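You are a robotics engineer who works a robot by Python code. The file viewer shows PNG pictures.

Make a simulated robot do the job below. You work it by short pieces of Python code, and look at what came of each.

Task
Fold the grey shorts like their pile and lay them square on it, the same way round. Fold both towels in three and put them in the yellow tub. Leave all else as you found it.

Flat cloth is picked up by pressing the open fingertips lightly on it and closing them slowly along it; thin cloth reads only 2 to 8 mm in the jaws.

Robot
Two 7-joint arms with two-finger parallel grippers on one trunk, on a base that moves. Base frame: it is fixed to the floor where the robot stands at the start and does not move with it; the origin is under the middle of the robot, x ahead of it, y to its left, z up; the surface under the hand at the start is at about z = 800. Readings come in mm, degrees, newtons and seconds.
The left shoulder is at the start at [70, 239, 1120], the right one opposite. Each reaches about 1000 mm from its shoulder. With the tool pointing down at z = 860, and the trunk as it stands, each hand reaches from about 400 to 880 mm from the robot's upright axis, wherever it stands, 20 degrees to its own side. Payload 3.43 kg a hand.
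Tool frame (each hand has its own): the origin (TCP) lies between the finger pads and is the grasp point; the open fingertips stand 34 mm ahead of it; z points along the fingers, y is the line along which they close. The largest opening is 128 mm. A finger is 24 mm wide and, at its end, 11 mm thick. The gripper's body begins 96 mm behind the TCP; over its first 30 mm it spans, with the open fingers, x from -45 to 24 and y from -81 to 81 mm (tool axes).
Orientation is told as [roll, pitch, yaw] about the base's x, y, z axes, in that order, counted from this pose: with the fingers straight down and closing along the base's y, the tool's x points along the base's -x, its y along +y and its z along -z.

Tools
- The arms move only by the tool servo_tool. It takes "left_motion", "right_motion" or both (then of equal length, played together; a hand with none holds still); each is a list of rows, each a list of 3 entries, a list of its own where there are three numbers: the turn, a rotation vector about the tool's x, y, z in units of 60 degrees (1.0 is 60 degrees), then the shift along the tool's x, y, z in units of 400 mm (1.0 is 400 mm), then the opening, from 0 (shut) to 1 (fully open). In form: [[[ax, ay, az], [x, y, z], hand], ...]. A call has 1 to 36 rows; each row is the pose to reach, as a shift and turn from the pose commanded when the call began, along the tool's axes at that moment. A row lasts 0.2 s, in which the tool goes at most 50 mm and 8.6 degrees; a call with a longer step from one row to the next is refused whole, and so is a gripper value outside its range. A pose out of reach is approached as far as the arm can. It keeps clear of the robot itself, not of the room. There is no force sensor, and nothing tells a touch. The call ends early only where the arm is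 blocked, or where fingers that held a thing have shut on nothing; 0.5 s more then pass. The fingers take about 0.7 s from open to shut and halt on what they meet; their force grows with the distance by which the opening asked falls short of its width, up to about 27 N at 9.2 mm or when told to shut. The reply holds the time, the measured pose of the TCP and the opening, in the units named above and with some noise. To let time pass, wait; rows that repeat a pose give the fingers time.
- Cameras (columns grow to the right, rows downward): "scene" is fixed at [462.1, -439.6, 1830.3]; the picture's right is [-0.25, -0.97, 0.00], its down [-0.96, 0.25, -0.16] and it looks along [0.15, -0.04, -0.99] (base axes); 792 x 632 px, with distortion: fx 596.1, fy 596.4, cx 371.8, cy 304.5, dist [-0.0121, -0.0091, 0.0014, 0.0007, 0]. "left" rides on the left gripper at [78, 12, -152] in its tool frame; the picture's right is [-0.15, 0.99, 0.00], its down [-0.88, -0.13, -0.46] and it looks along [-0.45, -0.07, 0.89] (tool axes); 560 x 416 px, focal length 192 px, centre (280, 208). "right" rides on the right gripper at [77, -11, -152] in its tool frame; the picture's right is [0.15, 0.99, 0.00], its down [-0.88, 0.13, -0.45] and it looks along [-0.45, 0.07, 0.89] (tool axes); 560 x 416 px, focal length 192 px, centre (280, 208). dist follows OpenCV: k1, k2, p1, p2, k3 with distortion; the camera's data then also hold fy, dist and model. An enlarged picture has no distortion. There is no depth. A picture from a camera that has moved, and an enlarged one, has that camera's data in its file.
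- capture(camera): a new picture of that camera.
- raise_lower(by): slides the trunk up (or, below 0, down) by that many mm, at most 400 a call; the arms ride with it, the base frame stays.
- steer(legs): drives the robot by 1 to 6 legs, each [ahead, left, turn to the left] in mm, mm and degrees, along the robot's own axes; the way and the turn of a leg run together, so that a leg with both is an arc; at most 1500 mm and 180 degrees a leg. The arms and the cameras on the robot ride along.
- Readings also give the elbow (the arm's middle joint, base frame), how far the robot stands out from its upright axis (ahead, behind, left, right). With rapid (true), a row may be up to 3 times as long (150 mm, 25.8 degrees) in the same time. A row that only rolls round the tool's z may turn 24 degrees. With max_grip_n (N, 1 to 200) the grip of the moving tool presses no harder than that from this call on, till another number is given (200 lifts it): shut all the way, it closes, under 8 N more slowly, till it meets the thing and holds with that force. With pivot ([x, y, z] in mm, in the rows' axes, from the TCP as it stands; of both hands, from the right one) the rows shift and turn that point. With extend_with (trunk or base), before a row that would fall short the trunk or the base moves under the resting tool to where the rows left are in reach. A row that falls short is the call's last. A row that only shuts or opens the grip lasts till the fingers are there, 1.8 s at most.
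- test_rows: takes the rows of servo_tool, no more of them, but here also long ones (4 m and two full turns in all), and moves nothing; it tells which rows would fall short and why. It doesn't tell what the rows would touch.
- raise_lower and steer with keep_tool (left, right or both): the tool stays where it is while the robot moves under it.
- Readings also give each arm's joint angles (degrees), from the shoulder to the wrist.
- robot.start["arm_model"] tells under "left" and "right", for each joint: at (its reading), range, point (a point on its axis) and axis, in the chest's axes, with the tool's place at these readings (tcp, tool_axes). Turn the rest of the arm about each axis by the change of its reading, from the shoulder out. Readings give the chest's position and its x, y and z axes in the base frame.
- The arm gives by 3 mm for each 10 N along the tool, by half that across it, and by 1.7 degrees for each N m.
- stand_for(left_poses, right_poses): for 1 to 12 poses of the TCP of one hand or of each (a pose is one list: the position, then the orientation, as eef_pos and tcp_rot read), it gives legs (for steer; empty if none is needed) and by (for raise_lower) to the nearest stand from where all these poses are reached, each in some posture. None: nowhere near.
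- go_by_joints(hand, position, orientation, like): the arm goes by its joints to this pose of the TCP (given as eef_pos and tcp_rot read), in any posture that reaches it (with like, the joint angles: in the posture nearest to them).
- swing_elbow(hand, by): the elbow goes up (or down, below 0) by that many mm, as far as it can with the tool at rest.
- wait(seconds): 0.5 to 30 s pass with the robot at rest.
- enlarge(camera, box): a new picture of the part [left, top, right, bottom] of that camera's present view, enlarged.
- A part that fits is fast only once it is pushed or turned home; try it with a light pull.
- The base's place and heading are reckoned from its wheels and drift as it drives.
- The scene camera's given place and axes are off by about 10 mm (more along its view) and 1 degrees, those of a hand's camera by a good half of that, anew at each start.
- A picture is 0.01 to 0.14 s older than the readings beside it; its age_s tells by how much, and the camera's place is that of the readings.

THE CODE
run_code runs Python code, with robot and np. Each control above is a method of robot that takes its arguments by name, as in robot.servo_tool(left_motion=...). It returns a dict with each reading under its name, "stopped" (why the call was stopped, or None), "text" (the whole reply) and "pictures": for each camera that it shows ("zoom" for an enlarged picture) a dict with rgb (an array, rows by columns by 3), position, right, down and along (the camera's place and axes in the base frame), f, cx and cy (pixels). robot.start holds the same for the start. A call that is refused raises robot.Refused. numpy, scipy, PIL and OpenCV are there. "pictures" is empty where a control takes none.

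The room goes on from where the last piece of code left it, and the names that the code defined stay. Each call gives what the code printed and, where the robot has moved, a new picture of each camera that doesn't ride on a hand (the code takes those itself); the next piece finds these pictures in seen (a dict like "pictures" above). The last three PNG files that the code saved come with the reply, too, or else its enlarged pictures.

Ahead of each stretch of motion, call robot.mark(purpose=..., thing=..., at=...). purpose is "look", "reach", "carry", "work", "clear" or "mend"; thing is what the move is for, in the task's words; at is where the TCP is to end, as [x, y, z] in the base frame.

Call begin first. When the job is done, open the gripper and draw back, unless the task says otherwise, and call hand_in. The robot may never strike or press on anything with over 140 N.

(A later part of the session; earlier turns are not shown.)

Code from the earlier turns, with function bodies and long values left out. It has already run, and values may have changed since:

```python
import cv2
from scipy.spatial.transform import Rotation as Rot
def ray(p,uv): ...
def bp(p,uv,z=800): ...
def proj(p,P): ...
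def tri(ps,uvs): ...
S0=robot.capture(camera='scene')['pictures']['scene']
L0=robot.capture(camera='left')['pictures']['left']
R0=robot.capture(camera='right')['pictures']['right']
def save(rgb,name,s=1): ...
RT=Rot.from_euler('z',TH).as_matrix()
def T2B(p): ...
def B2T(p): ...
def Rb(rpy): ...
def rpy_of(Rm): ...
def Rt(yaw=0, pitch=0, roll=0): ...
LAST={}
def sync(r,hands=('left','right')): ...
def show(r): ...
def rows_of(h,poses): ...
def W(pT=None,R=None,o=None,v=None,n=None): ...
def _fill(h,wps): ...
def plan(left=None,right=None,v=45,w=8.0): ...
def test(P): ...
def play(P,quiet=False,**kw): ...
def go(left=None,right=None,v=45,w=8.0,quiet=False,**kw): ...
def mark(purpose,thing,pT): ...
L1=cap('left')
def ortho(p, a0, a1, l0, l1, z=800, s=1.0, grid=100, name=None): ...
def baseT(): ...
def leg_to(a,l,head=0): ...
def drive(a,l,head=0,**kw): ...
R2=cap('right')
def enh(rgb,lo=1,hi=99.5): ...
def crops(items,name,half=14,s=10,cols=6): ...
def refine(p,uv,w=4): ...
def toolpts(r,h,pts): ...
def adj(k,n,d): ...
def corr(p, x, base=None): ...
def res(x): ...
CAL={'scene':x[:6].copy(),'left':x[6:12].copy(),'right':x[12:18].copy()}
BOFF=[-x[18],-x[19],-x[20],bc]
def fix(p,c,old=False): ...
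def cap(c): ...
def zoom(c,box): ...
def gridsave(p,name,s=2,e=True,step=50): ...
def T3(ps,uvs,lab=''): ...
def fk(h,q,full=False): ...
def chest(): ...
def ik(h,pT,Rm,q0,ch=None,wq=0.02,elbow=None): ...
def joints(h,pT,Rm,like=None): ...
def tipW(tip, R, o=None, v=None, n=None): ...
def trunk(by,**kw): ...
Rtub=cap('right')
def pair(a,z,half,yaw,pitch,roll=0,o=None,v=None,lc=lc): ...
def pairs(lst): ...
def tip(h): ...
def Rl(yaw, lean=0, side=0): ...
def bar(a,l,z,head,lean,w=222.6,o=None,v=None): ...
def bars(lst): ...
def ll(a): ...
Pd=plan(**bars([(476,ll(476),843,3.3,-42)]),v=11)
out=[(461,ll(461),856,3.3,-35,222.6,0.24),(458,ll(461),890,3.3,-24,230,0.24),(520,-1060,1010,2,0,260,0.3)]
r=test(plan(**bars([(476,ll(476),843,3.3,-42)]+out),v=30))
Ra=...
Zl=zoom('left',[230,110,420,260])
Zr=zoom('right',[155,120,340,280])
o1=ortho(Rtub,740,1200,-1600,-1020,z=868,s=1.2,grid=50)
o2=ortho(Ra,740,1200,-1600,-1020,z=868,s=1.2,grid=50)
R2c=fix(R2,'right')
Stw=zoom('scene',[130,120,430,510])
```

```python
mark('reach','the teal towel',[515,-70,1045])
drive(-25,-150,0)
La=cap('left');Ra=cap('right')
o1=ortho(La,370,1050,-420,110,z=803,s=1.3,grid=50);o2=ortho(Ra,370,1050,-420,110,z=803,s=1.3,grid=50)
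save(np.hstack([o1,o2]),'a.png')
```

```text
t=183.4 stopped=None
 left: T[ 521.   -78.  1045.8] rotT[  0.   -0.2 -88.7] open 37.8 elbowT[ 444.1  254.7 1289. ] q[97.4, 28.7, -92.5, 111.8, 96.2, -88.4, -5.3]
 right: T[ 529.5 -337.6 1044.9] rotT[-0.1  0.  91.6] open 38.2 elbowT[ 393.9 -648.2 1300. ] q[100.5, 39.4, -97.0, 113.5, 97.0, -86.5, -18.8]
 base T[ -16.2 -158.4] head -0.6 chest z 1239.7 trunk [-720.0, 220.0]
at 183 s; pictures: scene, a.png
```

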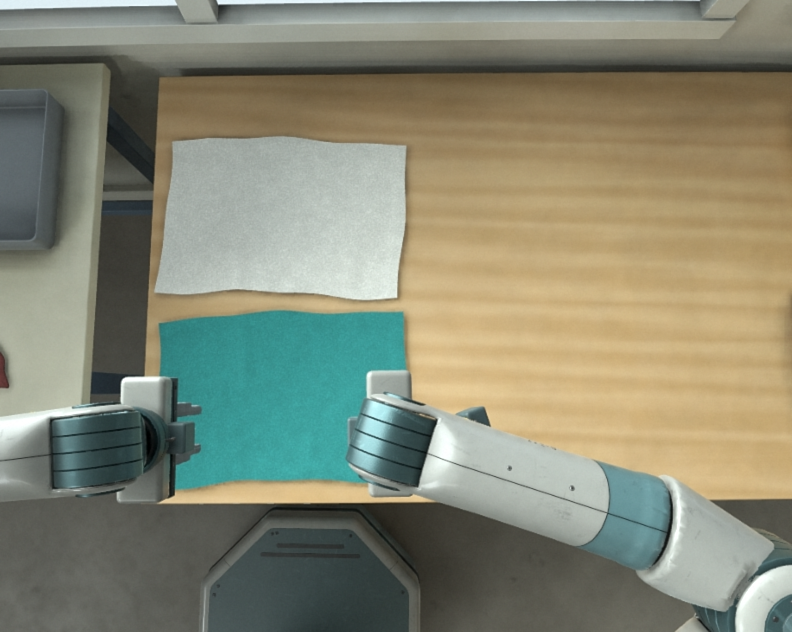

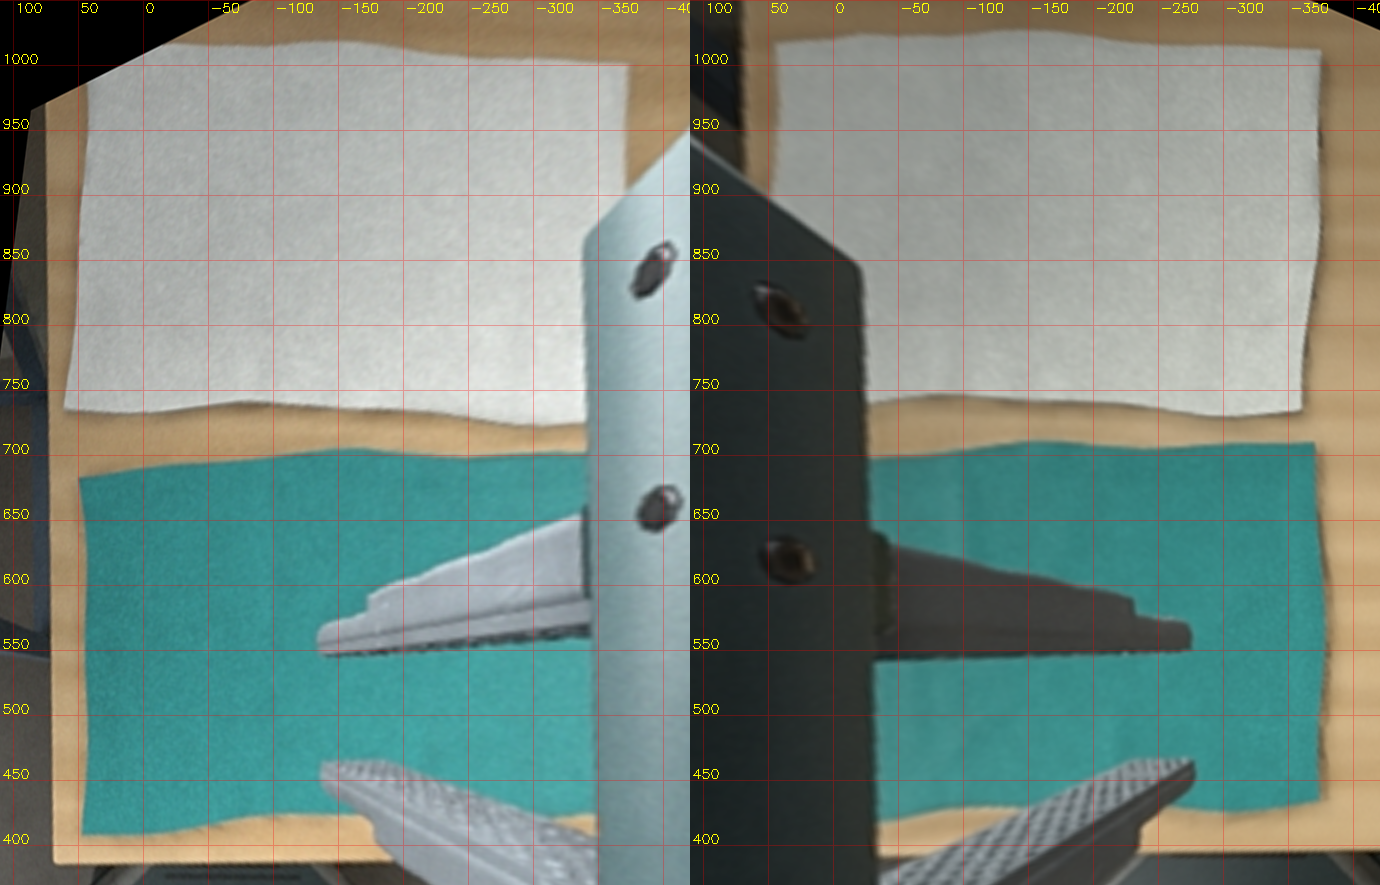

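```python
DT=[np.eye(2),np.zeros(2)]
def refit(src,dst):
    global DT
    src=np.array(src,float);dst=np.array(dst,float);ms,md=src.mean(0),dst.mean(0);a,b=src-ms,dst-md
    th=np.arctan2((a[:,0]*b[:,1]-a[:,1]*b[:,0]).sum(),(a*b).sum());M=np.array([[np.cos(th),-np.sin(th)],[np.sin(th),np.cos(th)]])
    DT=[M@DT[0],M@DT[1]+md-M@ms];print('turn',np.degrees(th),'resid',np.abs(a@M.T-b).max())
def fix(p,c,old=False):
    q=corr(p,CAL[c],BOFF if (c=='scene' or old) else None)
    if c=='scene':
        M=np.eye(3);M[:2,:2]=DT[0];M=RT@M@RT.T
        q.update(position=M@q['position']+T2B([*DT[1],0]),right=M@q['right'],down=M@q['down'],along=M@q['along'])
    return q
refit([(404,60),(680,66),(733,78),(430,-361),(706,-355),(731,-344),(1008,-358)],[(408,47),(683,49),(735,61),(434,-375),(708,-371),(733,-360),(1006,-375)])
def flap(edge_pts,line_pt,head,sgn,lean=(0,0),roll=40,e=50,zend=819,short=6):
    # edge_pts: far, near points on the edge; sgn=+1: the edge is on the left and goes right
    hd=np.radians(head);n=sgn*np.array([-np.sin(hd),np.cos(hd)]);Rz=Rot.from_euler('z',head,degrees=True).as_matrix()
    F={}
    for h,E,ln in zip(('left','right'),edge_pts,lean):
        E=np.array(E,float);X=E-n*(e-3);rho=(X-line_pt)@n;C=X-n*rho
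        Ro=lambda r:Rz@Rl(0,ln,sgn*r);dz=12*abs(np.sin(np.radians(ln)))
        arc=[]
        for th,r in((30,0),(60,4),(90,12),(120,22),(150,33)):
            t=np.radians(th);arc.append(tipW([*(C+n*rho*np.cos(t)*(1 if th<=90 else 0.92)),806+dz+0.92*rho*np.sin(t)],Ro(r*roll/40)))
        end=C-n*(rho-short);arc.append(tipW([*end,zend+dz],Ro(roll)))
        F[h]=dict(above=tipW([*(E-n*27),850+dz],Ro(0),o=0.36),down=tipW([*(E-n*27),801+dz],Ro(0),v=17),shut=tipW([*X,801+dz],Ro(0),o=0.0,n=5),arc=arc,
                  end=end,rel=tipW([*end,zend+dz+1],Ro(roll),o=0.2),out=tipW([*(end-n*32),zend+dz+34],Ro(roll*0.85),o=0.3))
    return F
def seq(F,*keys): return {h:[w for k in keys for w in (F[h][k] if isinstance(F[h][k],list) else [F[h][k]])] for h in F}
def cat(*ss): return {h:sum((s[h] for s in ss),[]) for h in ss[0]}
F1=flap([(658,45.5),(434,44.5)],np.array([545,-89.]),1.8,+1)
F2=flap([(685,-372),(459,-375)],np.array([570,-236.]),2.2,-1)
pre=dict(left=[tipW([650,-10,960],Rt(-40),o=.36)],right=[tipW([450,-190,960],Rt(45),o=.36)])
test(plan(**cat(pre,seq(F1,'above','down','arc','out')),v=60,w=15))
test(plan(**cat(pre,seq(F2,'above','down','arc','out')),v=60,w=15))
P=plan(**cat(pre,seq(F1,'above')),w=8.5);r=test(P)
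if 'every row' in r['text']:
    mark('reach','the teal towel',[658,18,884]);play(P)
    Zl=zoom('left',[170,70,390,260]);Zr=zoom('right',[170,70,390,260])
    save(np.hstack([ortho(Zl,600,780,-60,120,z=803,s=3.5,grid=20),ortho(Zr,370,550,-60,120,z=803,s=3.5,grid=20)]),'a.png')
```

```text
turn -0.2844692187488685 resid 3.222315302023958
18 rows: left hand would fall short: row 17 (row 17: joint 2 at its end (1 is at the shoulder); short by 7.0 mm and 1.0 degrees; another posture of the arm reaches the last pose; with extend_with the robot looks for a place from which the rows are in reach)
20 rows: left hand would fall short: row 11, 12, 13 (row 11: joint 2 at its end (1 is at the shoulder); short by 17.0 mm and 0.0 degrees; another posture of the arm reaches the last pose; with extend_with the robot looks for a place from which the rows are in reach)
12 rows: every row is in reach
t=186.4 stopped=None
 left: T[658.4  19.6 883.3] rotT[0.  0.1 1.9] open 46.4 elbowT[ 438.2  269.7 1196.1] q[84.1, 30.9, -98.7, 84.4, 85.8, -77.8, 56.9]
 right: T[434.5  18.3 883.8] rotT[ 0.  -0.1  1.9] open 45.2 elbowT[ 467.5 -310.8 1196. ] q[85.1, -8.1, -103.2, 93.7, 83.8, -77.9, 100.6]
 base T[ -16.3 -158.4] head -0.6 chest z 1239.4 trunk [-720.0, 220.0]
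at 186 s; pictures: scene, a.png
```

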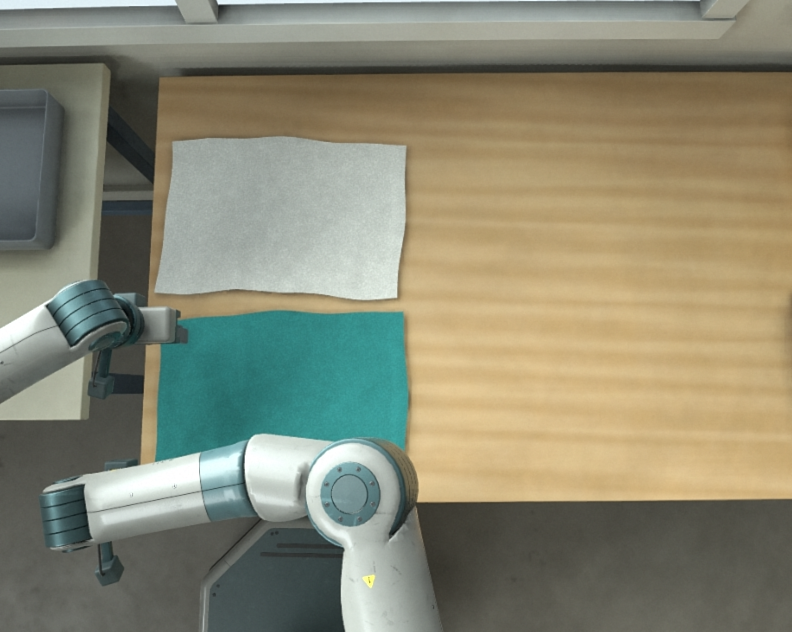

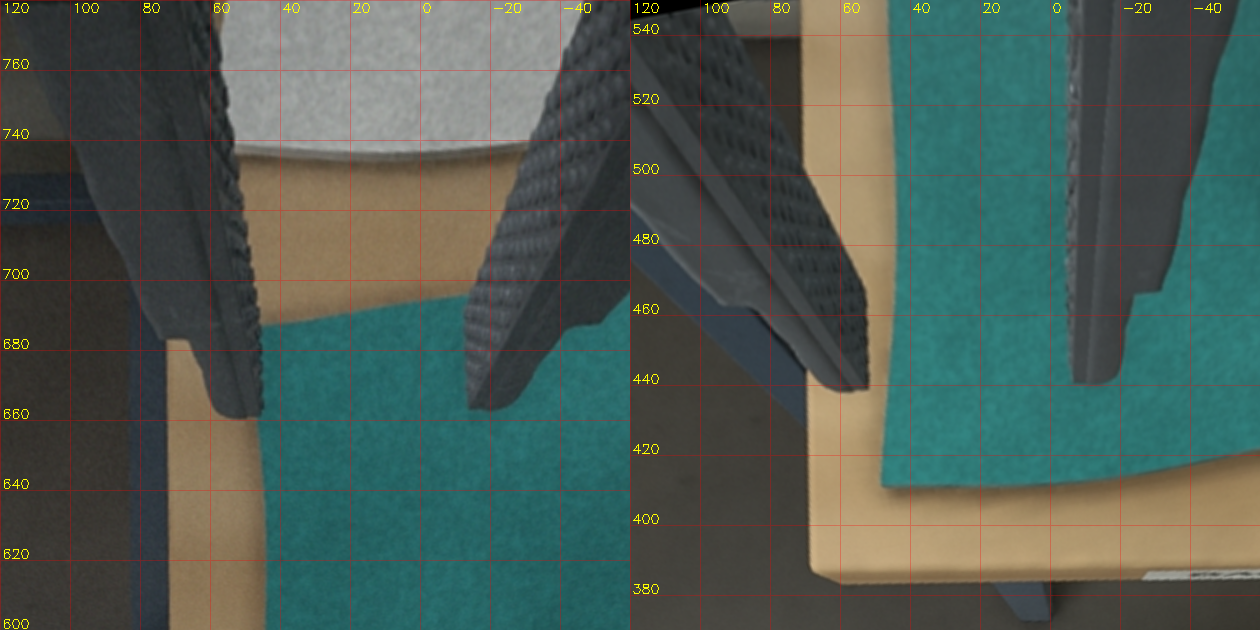

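```python
F1=flap([(661,46.5),(437,46)],np.array([548,-88.]),1.8,+1,roll=33)
test(plan(**seq(F1,'down','arc','out'),v=30))
for ln in (0,-10,-15):
    F2=flap([(687,-372),(461,-375)],np.array([570,-236.]),2.2,-1,lean=(ln,ln),roll=36)
    test(plan(**seq(F2,'above','down','arc','out'),v=40))
mark('reach','the teal towel',[661,19,835])
play(plan(**seq(F1,'down')),quiet=True);print(B2T(LAST['left_eef_pos']),B2T(LAST['right_eef_pos']))
mark('work','the teal towel',[661,0,835])
play(plan(**seq(F1,'shut')))
Zl=zoom('left',[190,110,370,245]);gridsave(Zl,'a.png',1.5,e=False)
Zr=zoom('right',[190,110,370,245]);gridsave(Zr,'b.png',1.5,e=False)
```

```text
17 rows: every row is in reach
26 rows: left hand would fall short: row 10, 11, 12, 13 (row 10: joint 2 at its end (1 is at the shoulder); short by 6.0 mm and 0.0 degrees; another posture of the arm reaches the last pose; with extend_with the robot looks for a place from which the rows are in reach)
26 rows: every row is in reach
26 rows: every row is in reach
[661.3  20.9 837.5] [436.9  20.6 838.3]
t=189.0 stopped=None
 left: T[662.7   2.5 837.3] rotT[-0.1  0.   1.9] open 5.1 elbowT[ 445.3  245.7 1170. ] q[80.8, 27.4, -100.3, 79.8, 84.2, -74.2, 56.5]
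 right: T[438.1   2.2 838.3] rotT[ 0.1 -0.2  1.9] open 7.0 elbowT[ 467.3 -322.2 1172. ] q[82.2, -6.6, -107.2, 93.2, 80.5, -74.2, 99.9]
 base T[ -16.3 -158.4] head -0.6 chest z 1239.2 trunk [-720.0, 220.0]
at 189 s; pictures: scene, a.png, b.png
```

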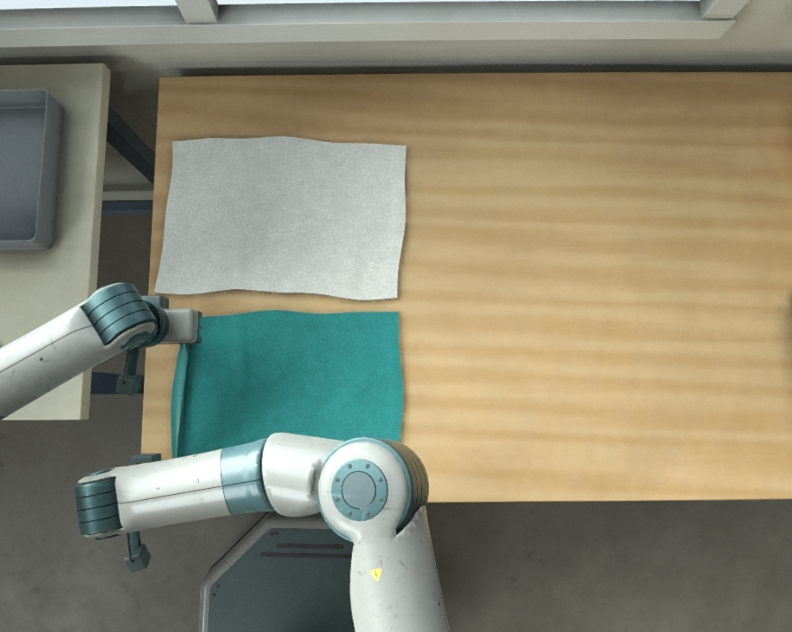

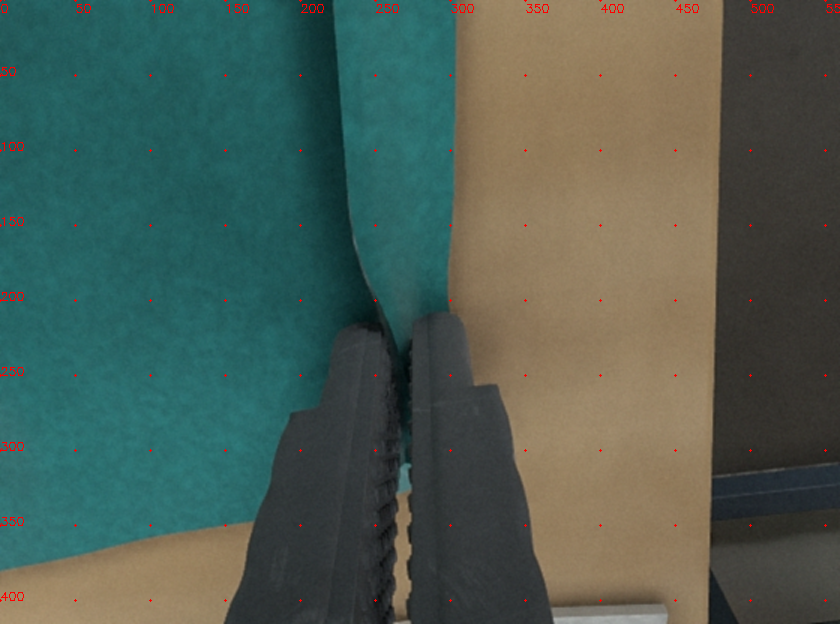

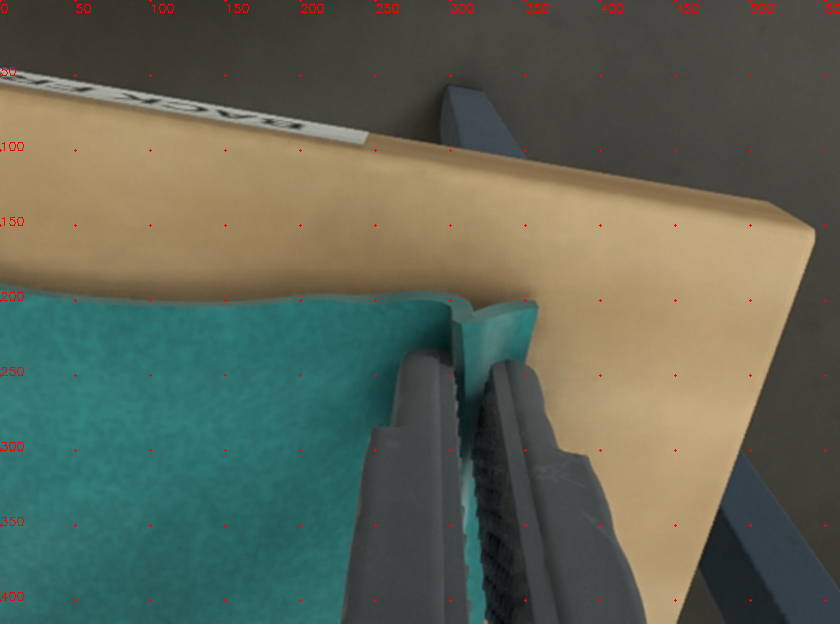

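```python
F1=flap([(661,53),(437,53)],np.array([548,-81.]),1.8,+1,roll=33,e=54)
print(F1['left']['end'],F1['right']['end'])
mark('work','the teal towel',[*F1['left']['end'],848])
play(plan(**seq(F1,'arc'),v=25))
Zl=cap('left');Zr=cap('right');S=zoom('scene',[130,280,430,510])
save(np.hstack([Zl['rgb'],Zr['rgb']]),'b.png',1.5)
ortho(S,380,740,-400,80,z=808,s=2,grid=50,name='a.png');
```

```text
[ 667.4 -150.7] [ 443.8 -164.7]
t=193.1 stopped=None
 left: T[ 668.2 -167.   847.1] rotT[33.2  0.   1.8] open 4.7 elbowT[ 452.7  -56.7 1156. ] q[79.7, -14.1, -111.3, 38.5, 80.1, -98.3, 57.4]
 right: T[ 444.  -182.1  847.5] rotT[32.9  0.1  1.7] open 5.9 elbowT[ 390.4 -633.6 1126. ] q[72.6, 37.0, -101.1, 119.8, 71.0, -46.1, 82.1]
 base T[ -16.3 -158.4] head -0.6 chest z 1239.9 trunk [-720.0, 220.0]
at 193 s; pictures: scene, b.png, a.png
```

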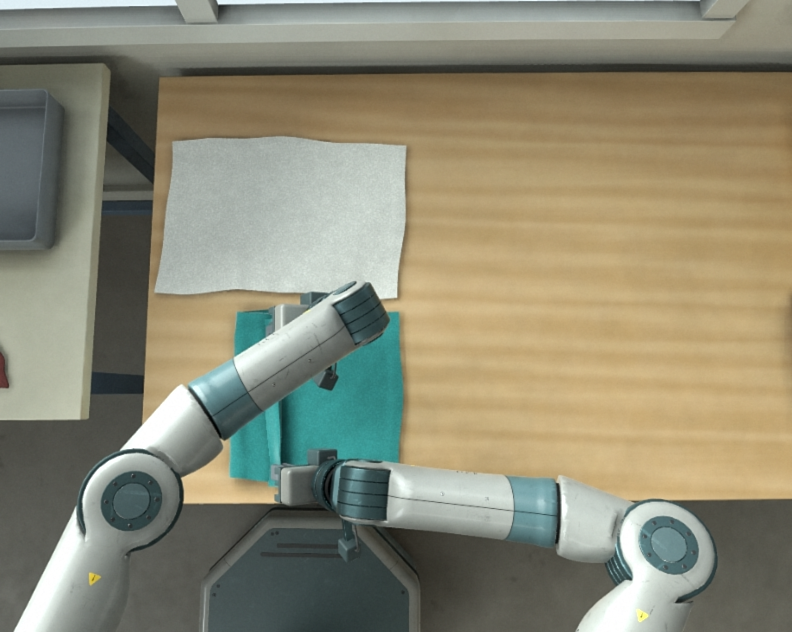

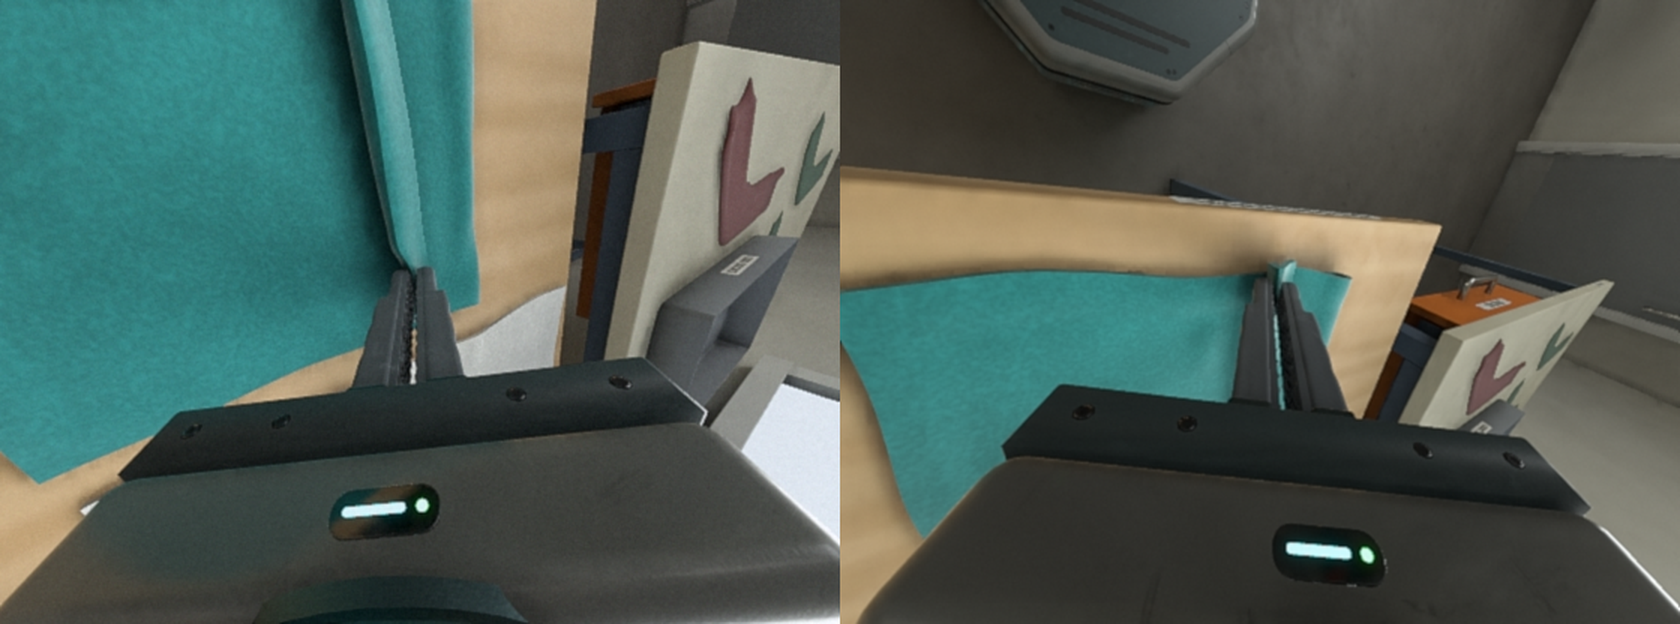

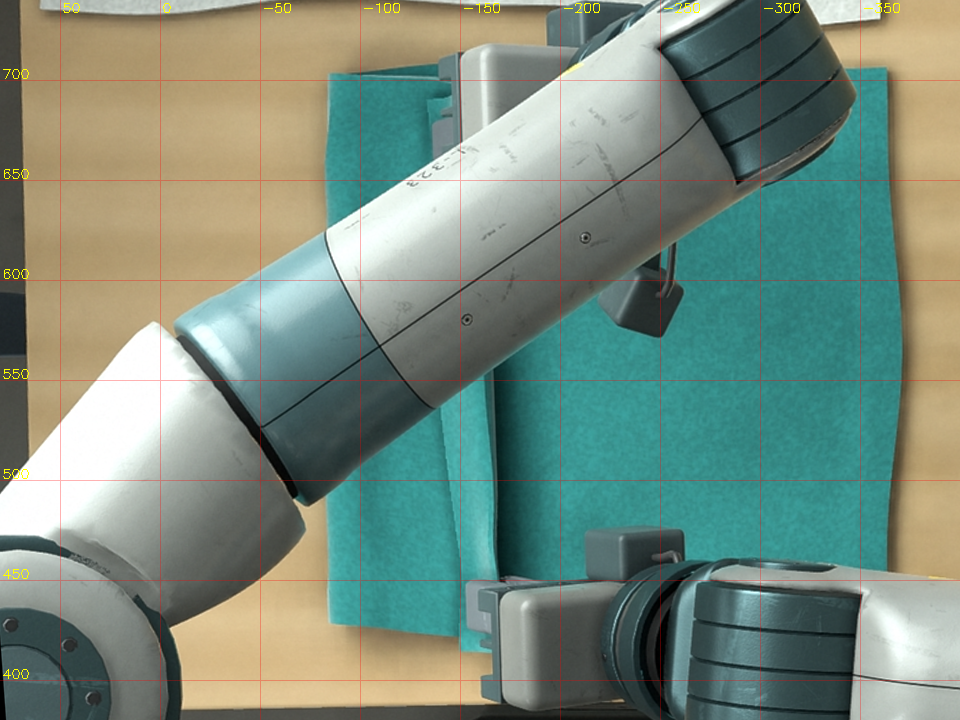

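```python
mark('clear','the teal towel',[667,-200,885])
play(plan(**seq(F1,'rel')),quiet=True)
F2=flap([(686,-364),(460,-365)],np.array([570,-228.]),1.2,-1,lean=(-8,-8),roll=36,e=50)
mid=dict(left=[tipW([678,-260,885],Rl(1.5,-5,12))],right=[tipW([453,-268,885],Rl(1.5,-5,12))])
P=plan(**cat(seq(F1,'out'),mid,seq(F2,'above')),v=40);r=test(P)
test(plan(**cat(seq(F1,'out'),mid,seq(F2,'above','down','arc','out')),v=40))
if 'every row' in r['text']:
    mark('reach','the teal towel',[681,-337,885]);play(P)
    Zl=cap('left');Zr=cap('right')
    save(np.hstack([Zl['rgb'],Zr['rgb']]),'b.png',1.5)
    Zl=zoom('left',[170,70,390,260]);Zr=zoom('right',[170,70,390,260])
    save(np.hstack([ortho(Zl,600,780,-420,-240,z=803,s=3.5,grid=20),ortho(Zr,390,570,-420,-240,z=803,s=3.5,grid=20)]),'a.png')
```

```text
7 rows: every row is in reach
23 rows: every row is in reach
t=196.9 stopped=None
 left: T[ 680.6 -335.6  885.5] rotT[ 0.1 -8.   1.2] open 46.0 elbowT[ 457.3  -58.6 1183. ] q[82.8, -14.1, -99.3, 46.5, 82.6, -76.0, 64.5]
 right: T[ 454.1 -337.7  885.3] rotT[ 0.2 -8.   1. ] open 46.0 elbowT[ 389.  -660.8 1217. ] q[88.1, 41.2, -109.8, 130.3, 66.4, -75.1, 91.9]
 base T[ -16.3 -158.4] head -0.6 chest z 1238.7 trunk [-720.0, 220.0]
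at 197 s; pictures: scene, b.png, a.png
```

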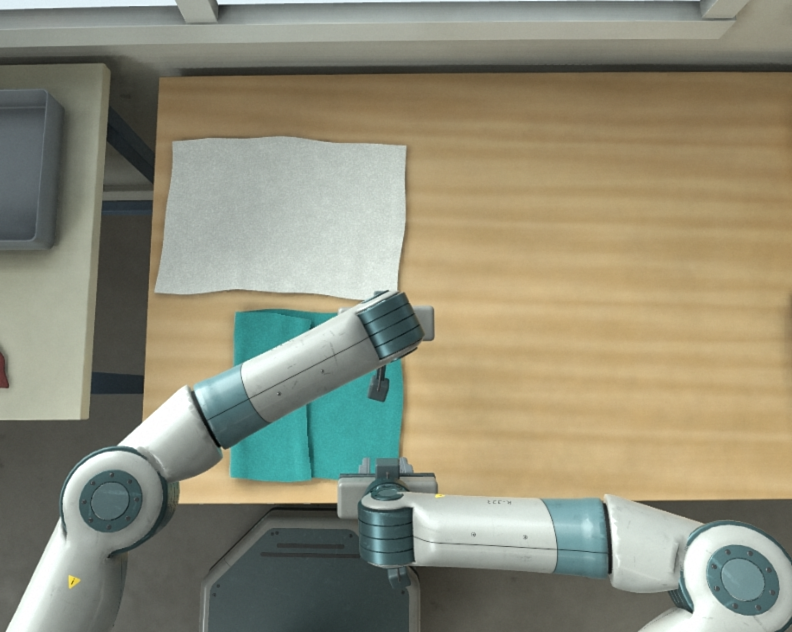

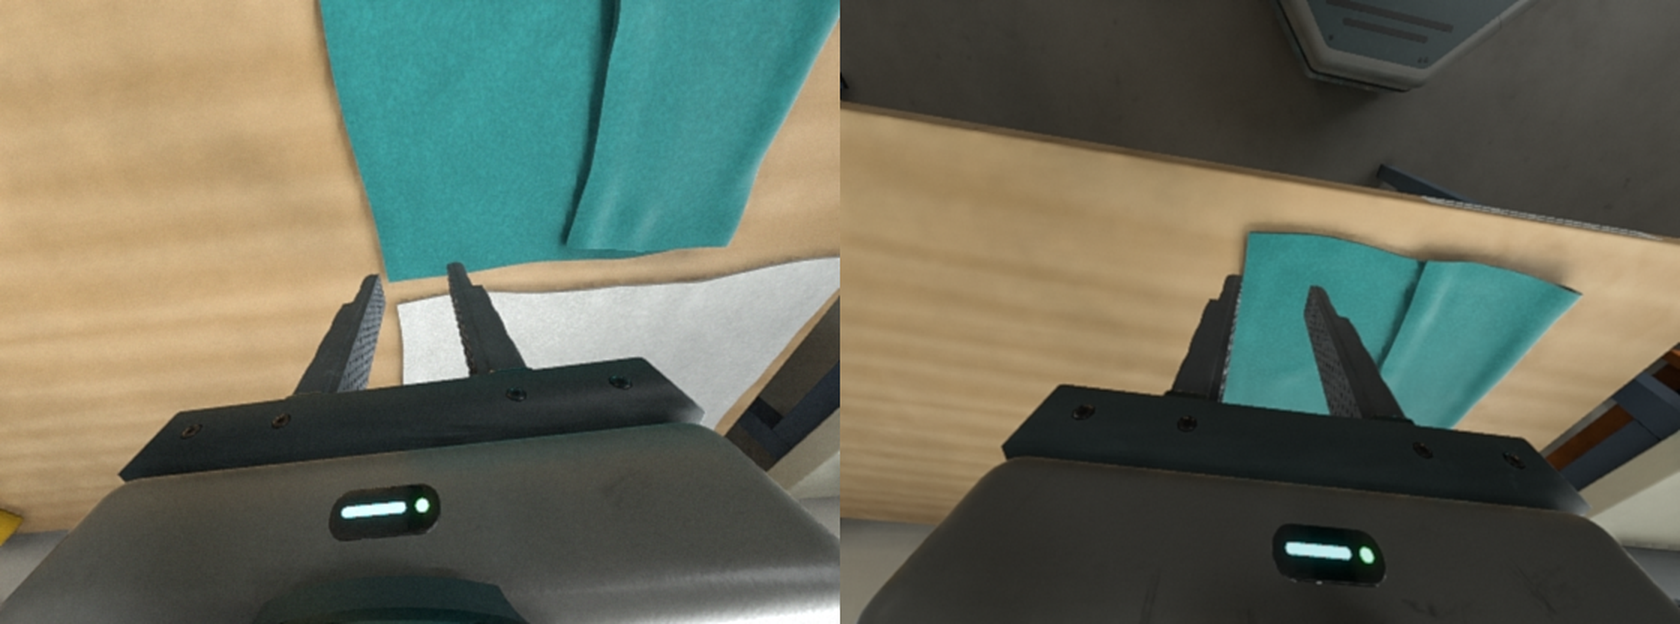

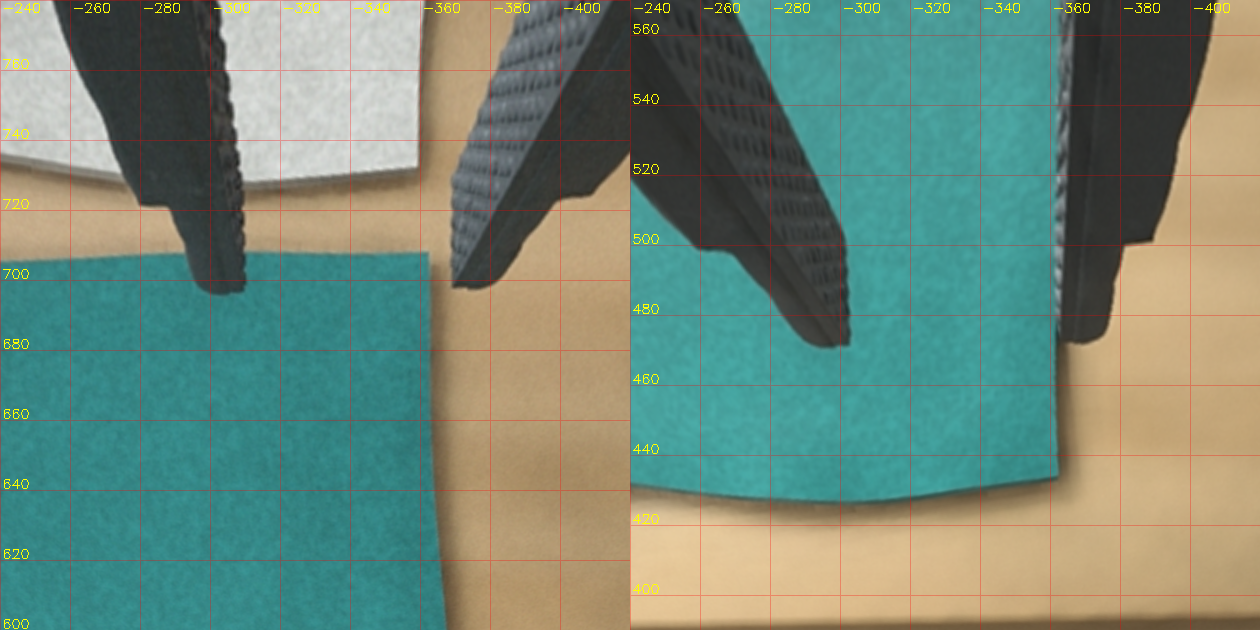

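```python
F2=flap([(683,-362.5),(457,-361.5)],np.array([570,-227.]),1.2,-1,lean=(-8,-8),roll=36,e=50)
mark('reach','the teal towel',[678,-336,836])
play(plan(**seq(F2,'down')),quiet=True);print(B2T(LAST['left_eef_pos']),B2T(LAST['right_eef_pos']))
mark('work','the teal towel',[678,-316,836])
play(plan(**seq(F2,'shut')))
S=zoom('scene',[130,280,430,510]);ortho(S,380,740,-400,0,z=808,s=2.5,grid=20,name='a.png');
Zl=zoom('left',[190,110,370,245]);Zr=zoom('right',[190,110,370,245]);save(np.hstack([Zl['rgb'],Zr['rgb']]),'b.png',1.3)
```

```text
[ 677.5 -334.4  838.3] [ 451.5 -334.   839.1]
t=200.0 stopped=None
 left: T[ 676.5 -314.6  838.2] rotT[-0.  -8.   1.3] open 4.3 elbowT[ 458.   -40.9 1158. ] q[79.4, -11.6, -101.8, 48.6, 80.8, -72.3, 65.6]
 right: T[ 451.  -313.9  839.1] rotT[-0.1 -8.2  1.1] open 7.4 elbowT[ 404.7 -633.1 1182. ] q[82.7, 36.7, -111.5, 126.9, 60.4, -74.1, 95.1]
 base T[ -16.3 -158.4] head -0.6 chest z 1239.8 trunk [-720.0, 220.0]
at 200 s; pictures: scene, a.png, b.png
```

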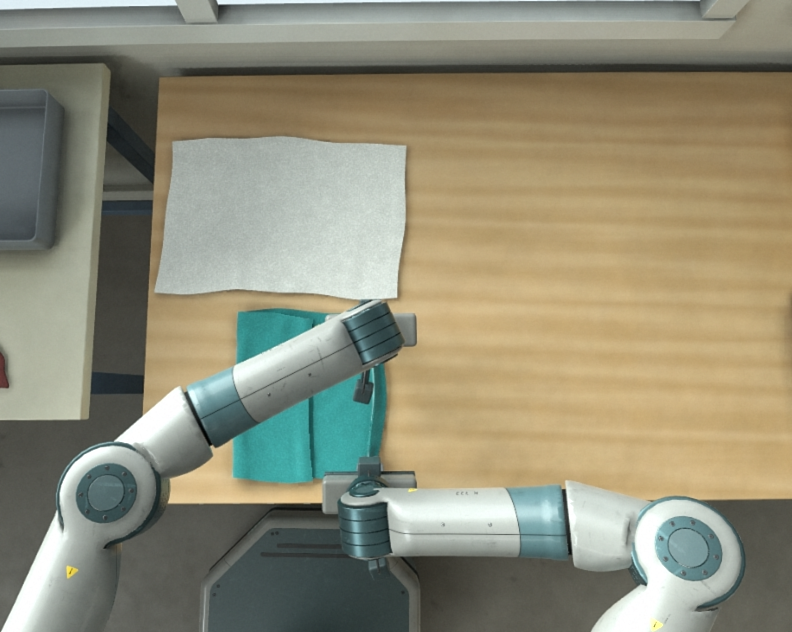

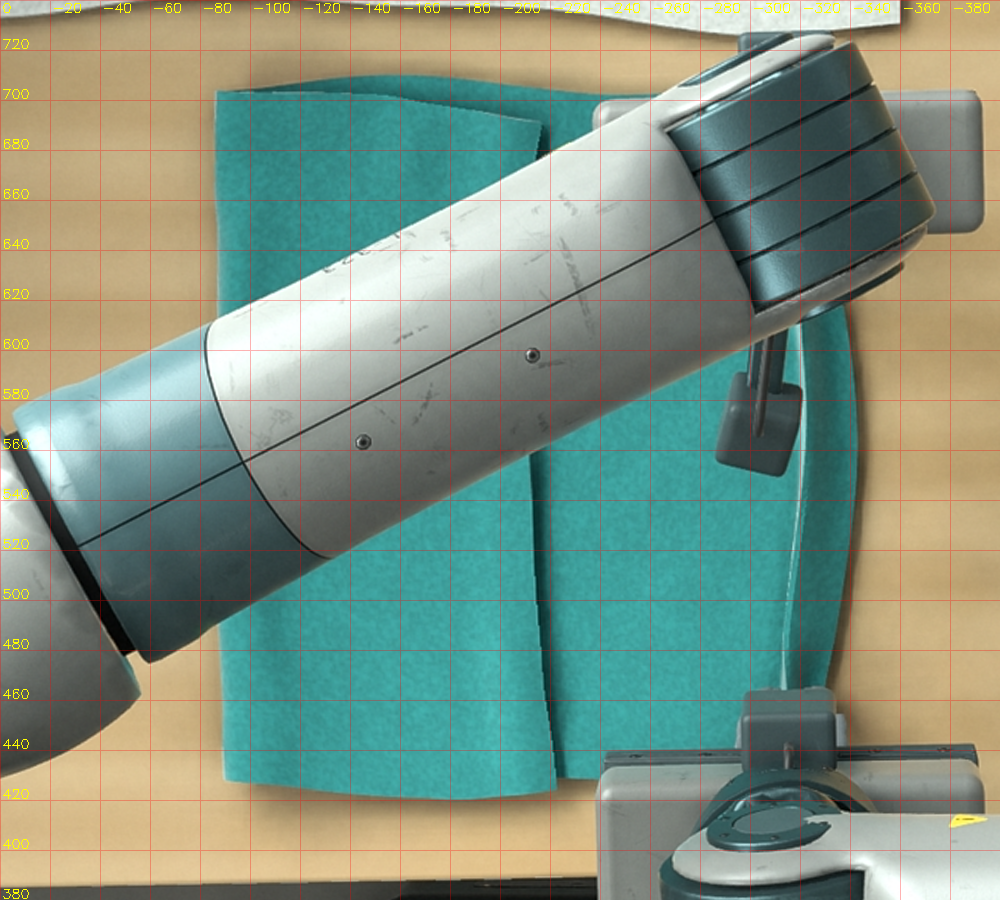

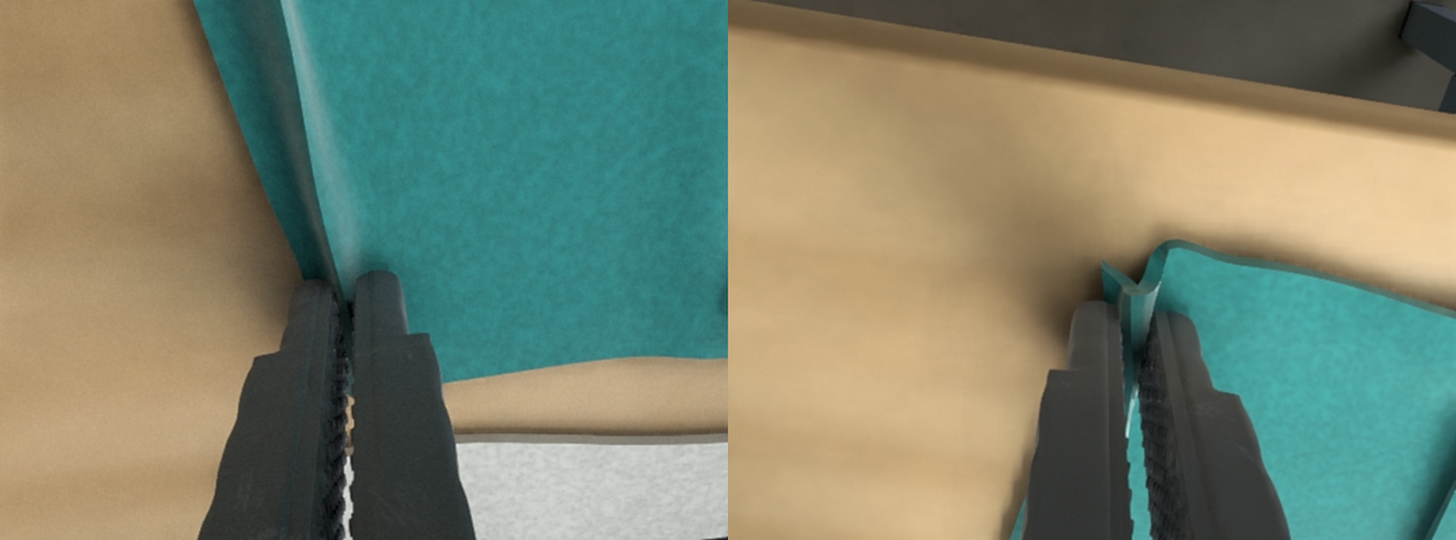

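```python
F2=flap([(682,-365.5),(456,-365)],np.array([570,-232.]),1.0,-1,lean=(-8,-8),roll=36,e=54,zend=822,short=4)
print(F2['left']['end'],F2['right']['end'])
mark('work','the teal towel',[*F2['left']['end'],851])
play(plan(**seq(F2,'arc'),v=25),quiet=True)
mark('clear','the teal towel',[672,-120,905])
play(plan(**seq(F2,'rel')),quiet=True)
ab=dict(left=[tipW([674,-125,875],Rl(1,-5,0),o=0.45)],right=[tipW([456,-128,875],Rl(1,-5,0),o=0.45)])
play(plan(**cat(seq(F2,'out'),ab),v=40))
S=zoom('scene',[130,280,430,510]);ortho(S,380,740,-300,0,z=811,s=2.5,grid=20,name='a.png');
Zl=cap('left');Zr=cap('right')
save(np.hstack([Zl['rgb'],Zr['rgb']]),'b.png',1.5)
Zl=zoom('left',[130,20,400,260]);Zr=zoom('right',[130,70,400,270])
save(np.hstack([ortho(Zl,560,740,-250,-60,z=811,s=3.5,grid=20),ortho(Zr,390,570,-250,-60,z=811,s=3.5,grid=20)]),'c.png')
```

```text
[ 678.2 -149.7] [ 452.4 -158.1]
t=206.2 stopped=None
 left: T[ 671.2 -124.2  909. ] rotT[-0.1 -4.9  1.3] open 58.1 elbowT[ 475.9  161.7 1210. ] q[86.8, 15.7, -99.4, 79.7, 84.0, -77.2, 67.1]
 right: T[ 453.4 -128.5  909.1] rotT[-0.2 -5.   1.3] open 57.3 elbowT[ 473.5 -456.8 1208. ] q[86.7, 11.6, -101.5, 114.8, 76.7, -81.8, 103.2]
 base T[ -16.3 -158.5] head -0.6 chest z 1238.5 trunk [-720.0, 220.0]
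at 206 s; pictures: scene, a.png, b.png, c.png
```

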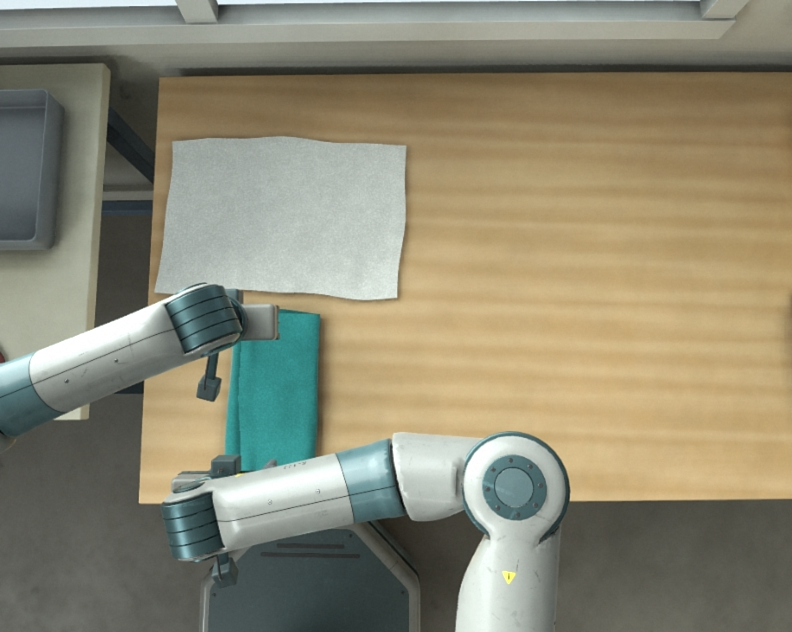

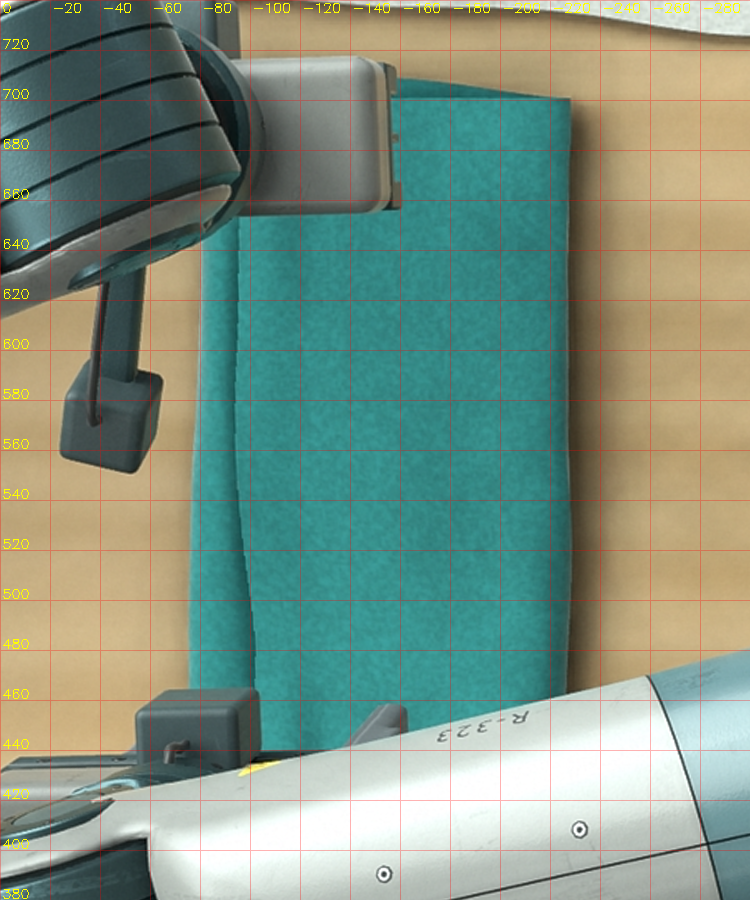

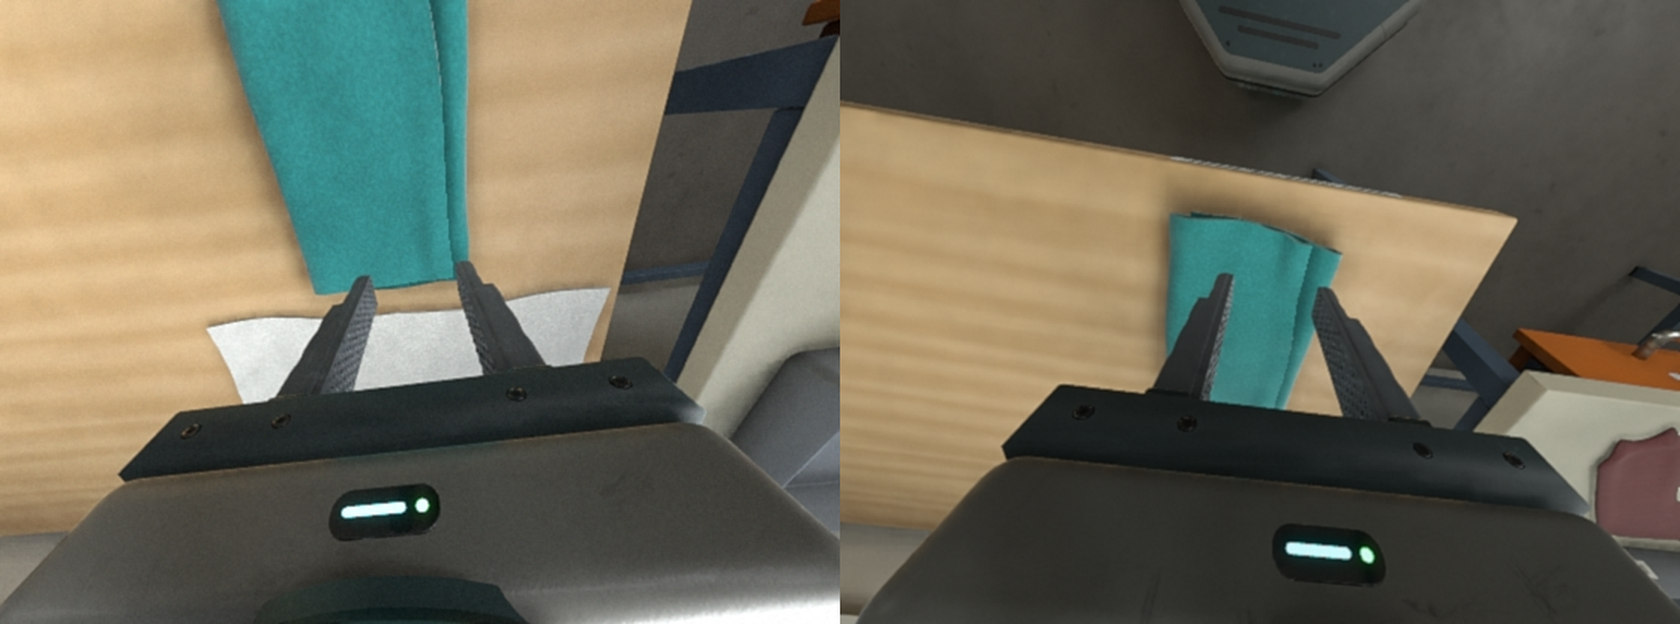

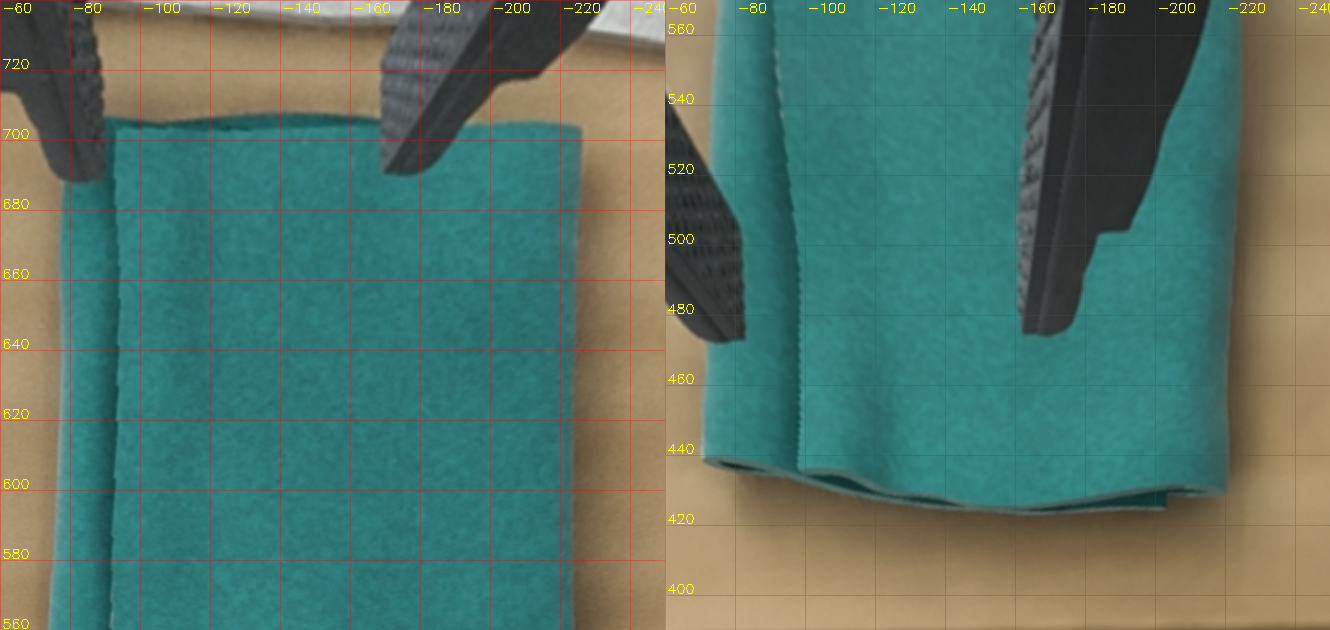

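```python
def chest_at(a,l,head,z): return (T2B([a,l,z]),RT@Rot.from_euler('z',head,degrees=True).as_matrix())
for st in ((200,-1270,0,1240),(200,-1270,10,1240),(220,-1290,8,1150),(200,-1250,0,1150)):
    ch=chest_at(*st);print(st)
    print(' L',ik('left',[945,-1205,845],Rl(96),np.array([86,15,-99,80,84,-77,150.]),ch)[:2],'R',ik('right',[970,-1422,845],Rl(96),np.array([86,15,-99,80,84,-77,-16.]),ch)[:2])
print(ik('left',[566,-21,980],Rl(96),np.array([86,15,-99,80,84,-77,150.]))[:2])
S=cap('scene')
# column front, from the base plate seen by the scene camera and the right hand camera
Zr=cap('right');save(Zr['rgb'],'a.png',2)
```

```text
(200, -1270, 0, 1240)
 L (array([ 79.7,   8.1, -97.8,  51.3,  87.7, -76.6, 140.2]), np.float64(0.0113729192506077)) R (array([ 79.5,  14.1, -97. ,  47.9,  89. , -76.2, -61.5]), np.float64(0.020806473099196945))
(200, -1270, 10, 1240)
 L (array([ 77.9, -12.9, -96.2,  24.7,  88.2, -78. , 124.5]), np.float64(0.06571758141497759)) R (array([ 80.3,  31.4, -98.5,  63.7,  88.6, -74.3, -52.9]), np.float64(0.01059640960210471))
(220, -1290, 8, 1150)
 L (array([ 86.2,   1.9, -95.6,  52.9,  90.5, -83.3, 139.1]), np.float64(0.012229331192108669)) R (array([ 87.3,  30.6, -97. ,  71.3,  90.7, -81.4, -47.2]), np.float64(0.007733346352554659))
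(200, -1250, 0, 1150)
 L (array([ 86.4,   7.9, -95.7,  55. ,  90.7, -83.1, 143.3]), np.float64(0.009765886563317975)) R (array([ 86.4,  18.7, -95.4,  54.9,  91.2, -82.7, -59.6]), np.float64(0.016011537146972465))
(array([ 93.1,  33.4, -97.7, 105.5,  90.8, -83.6, 168.5]), np.float64(0.00593593014402725))
at 206 s; pictures: a.png
```

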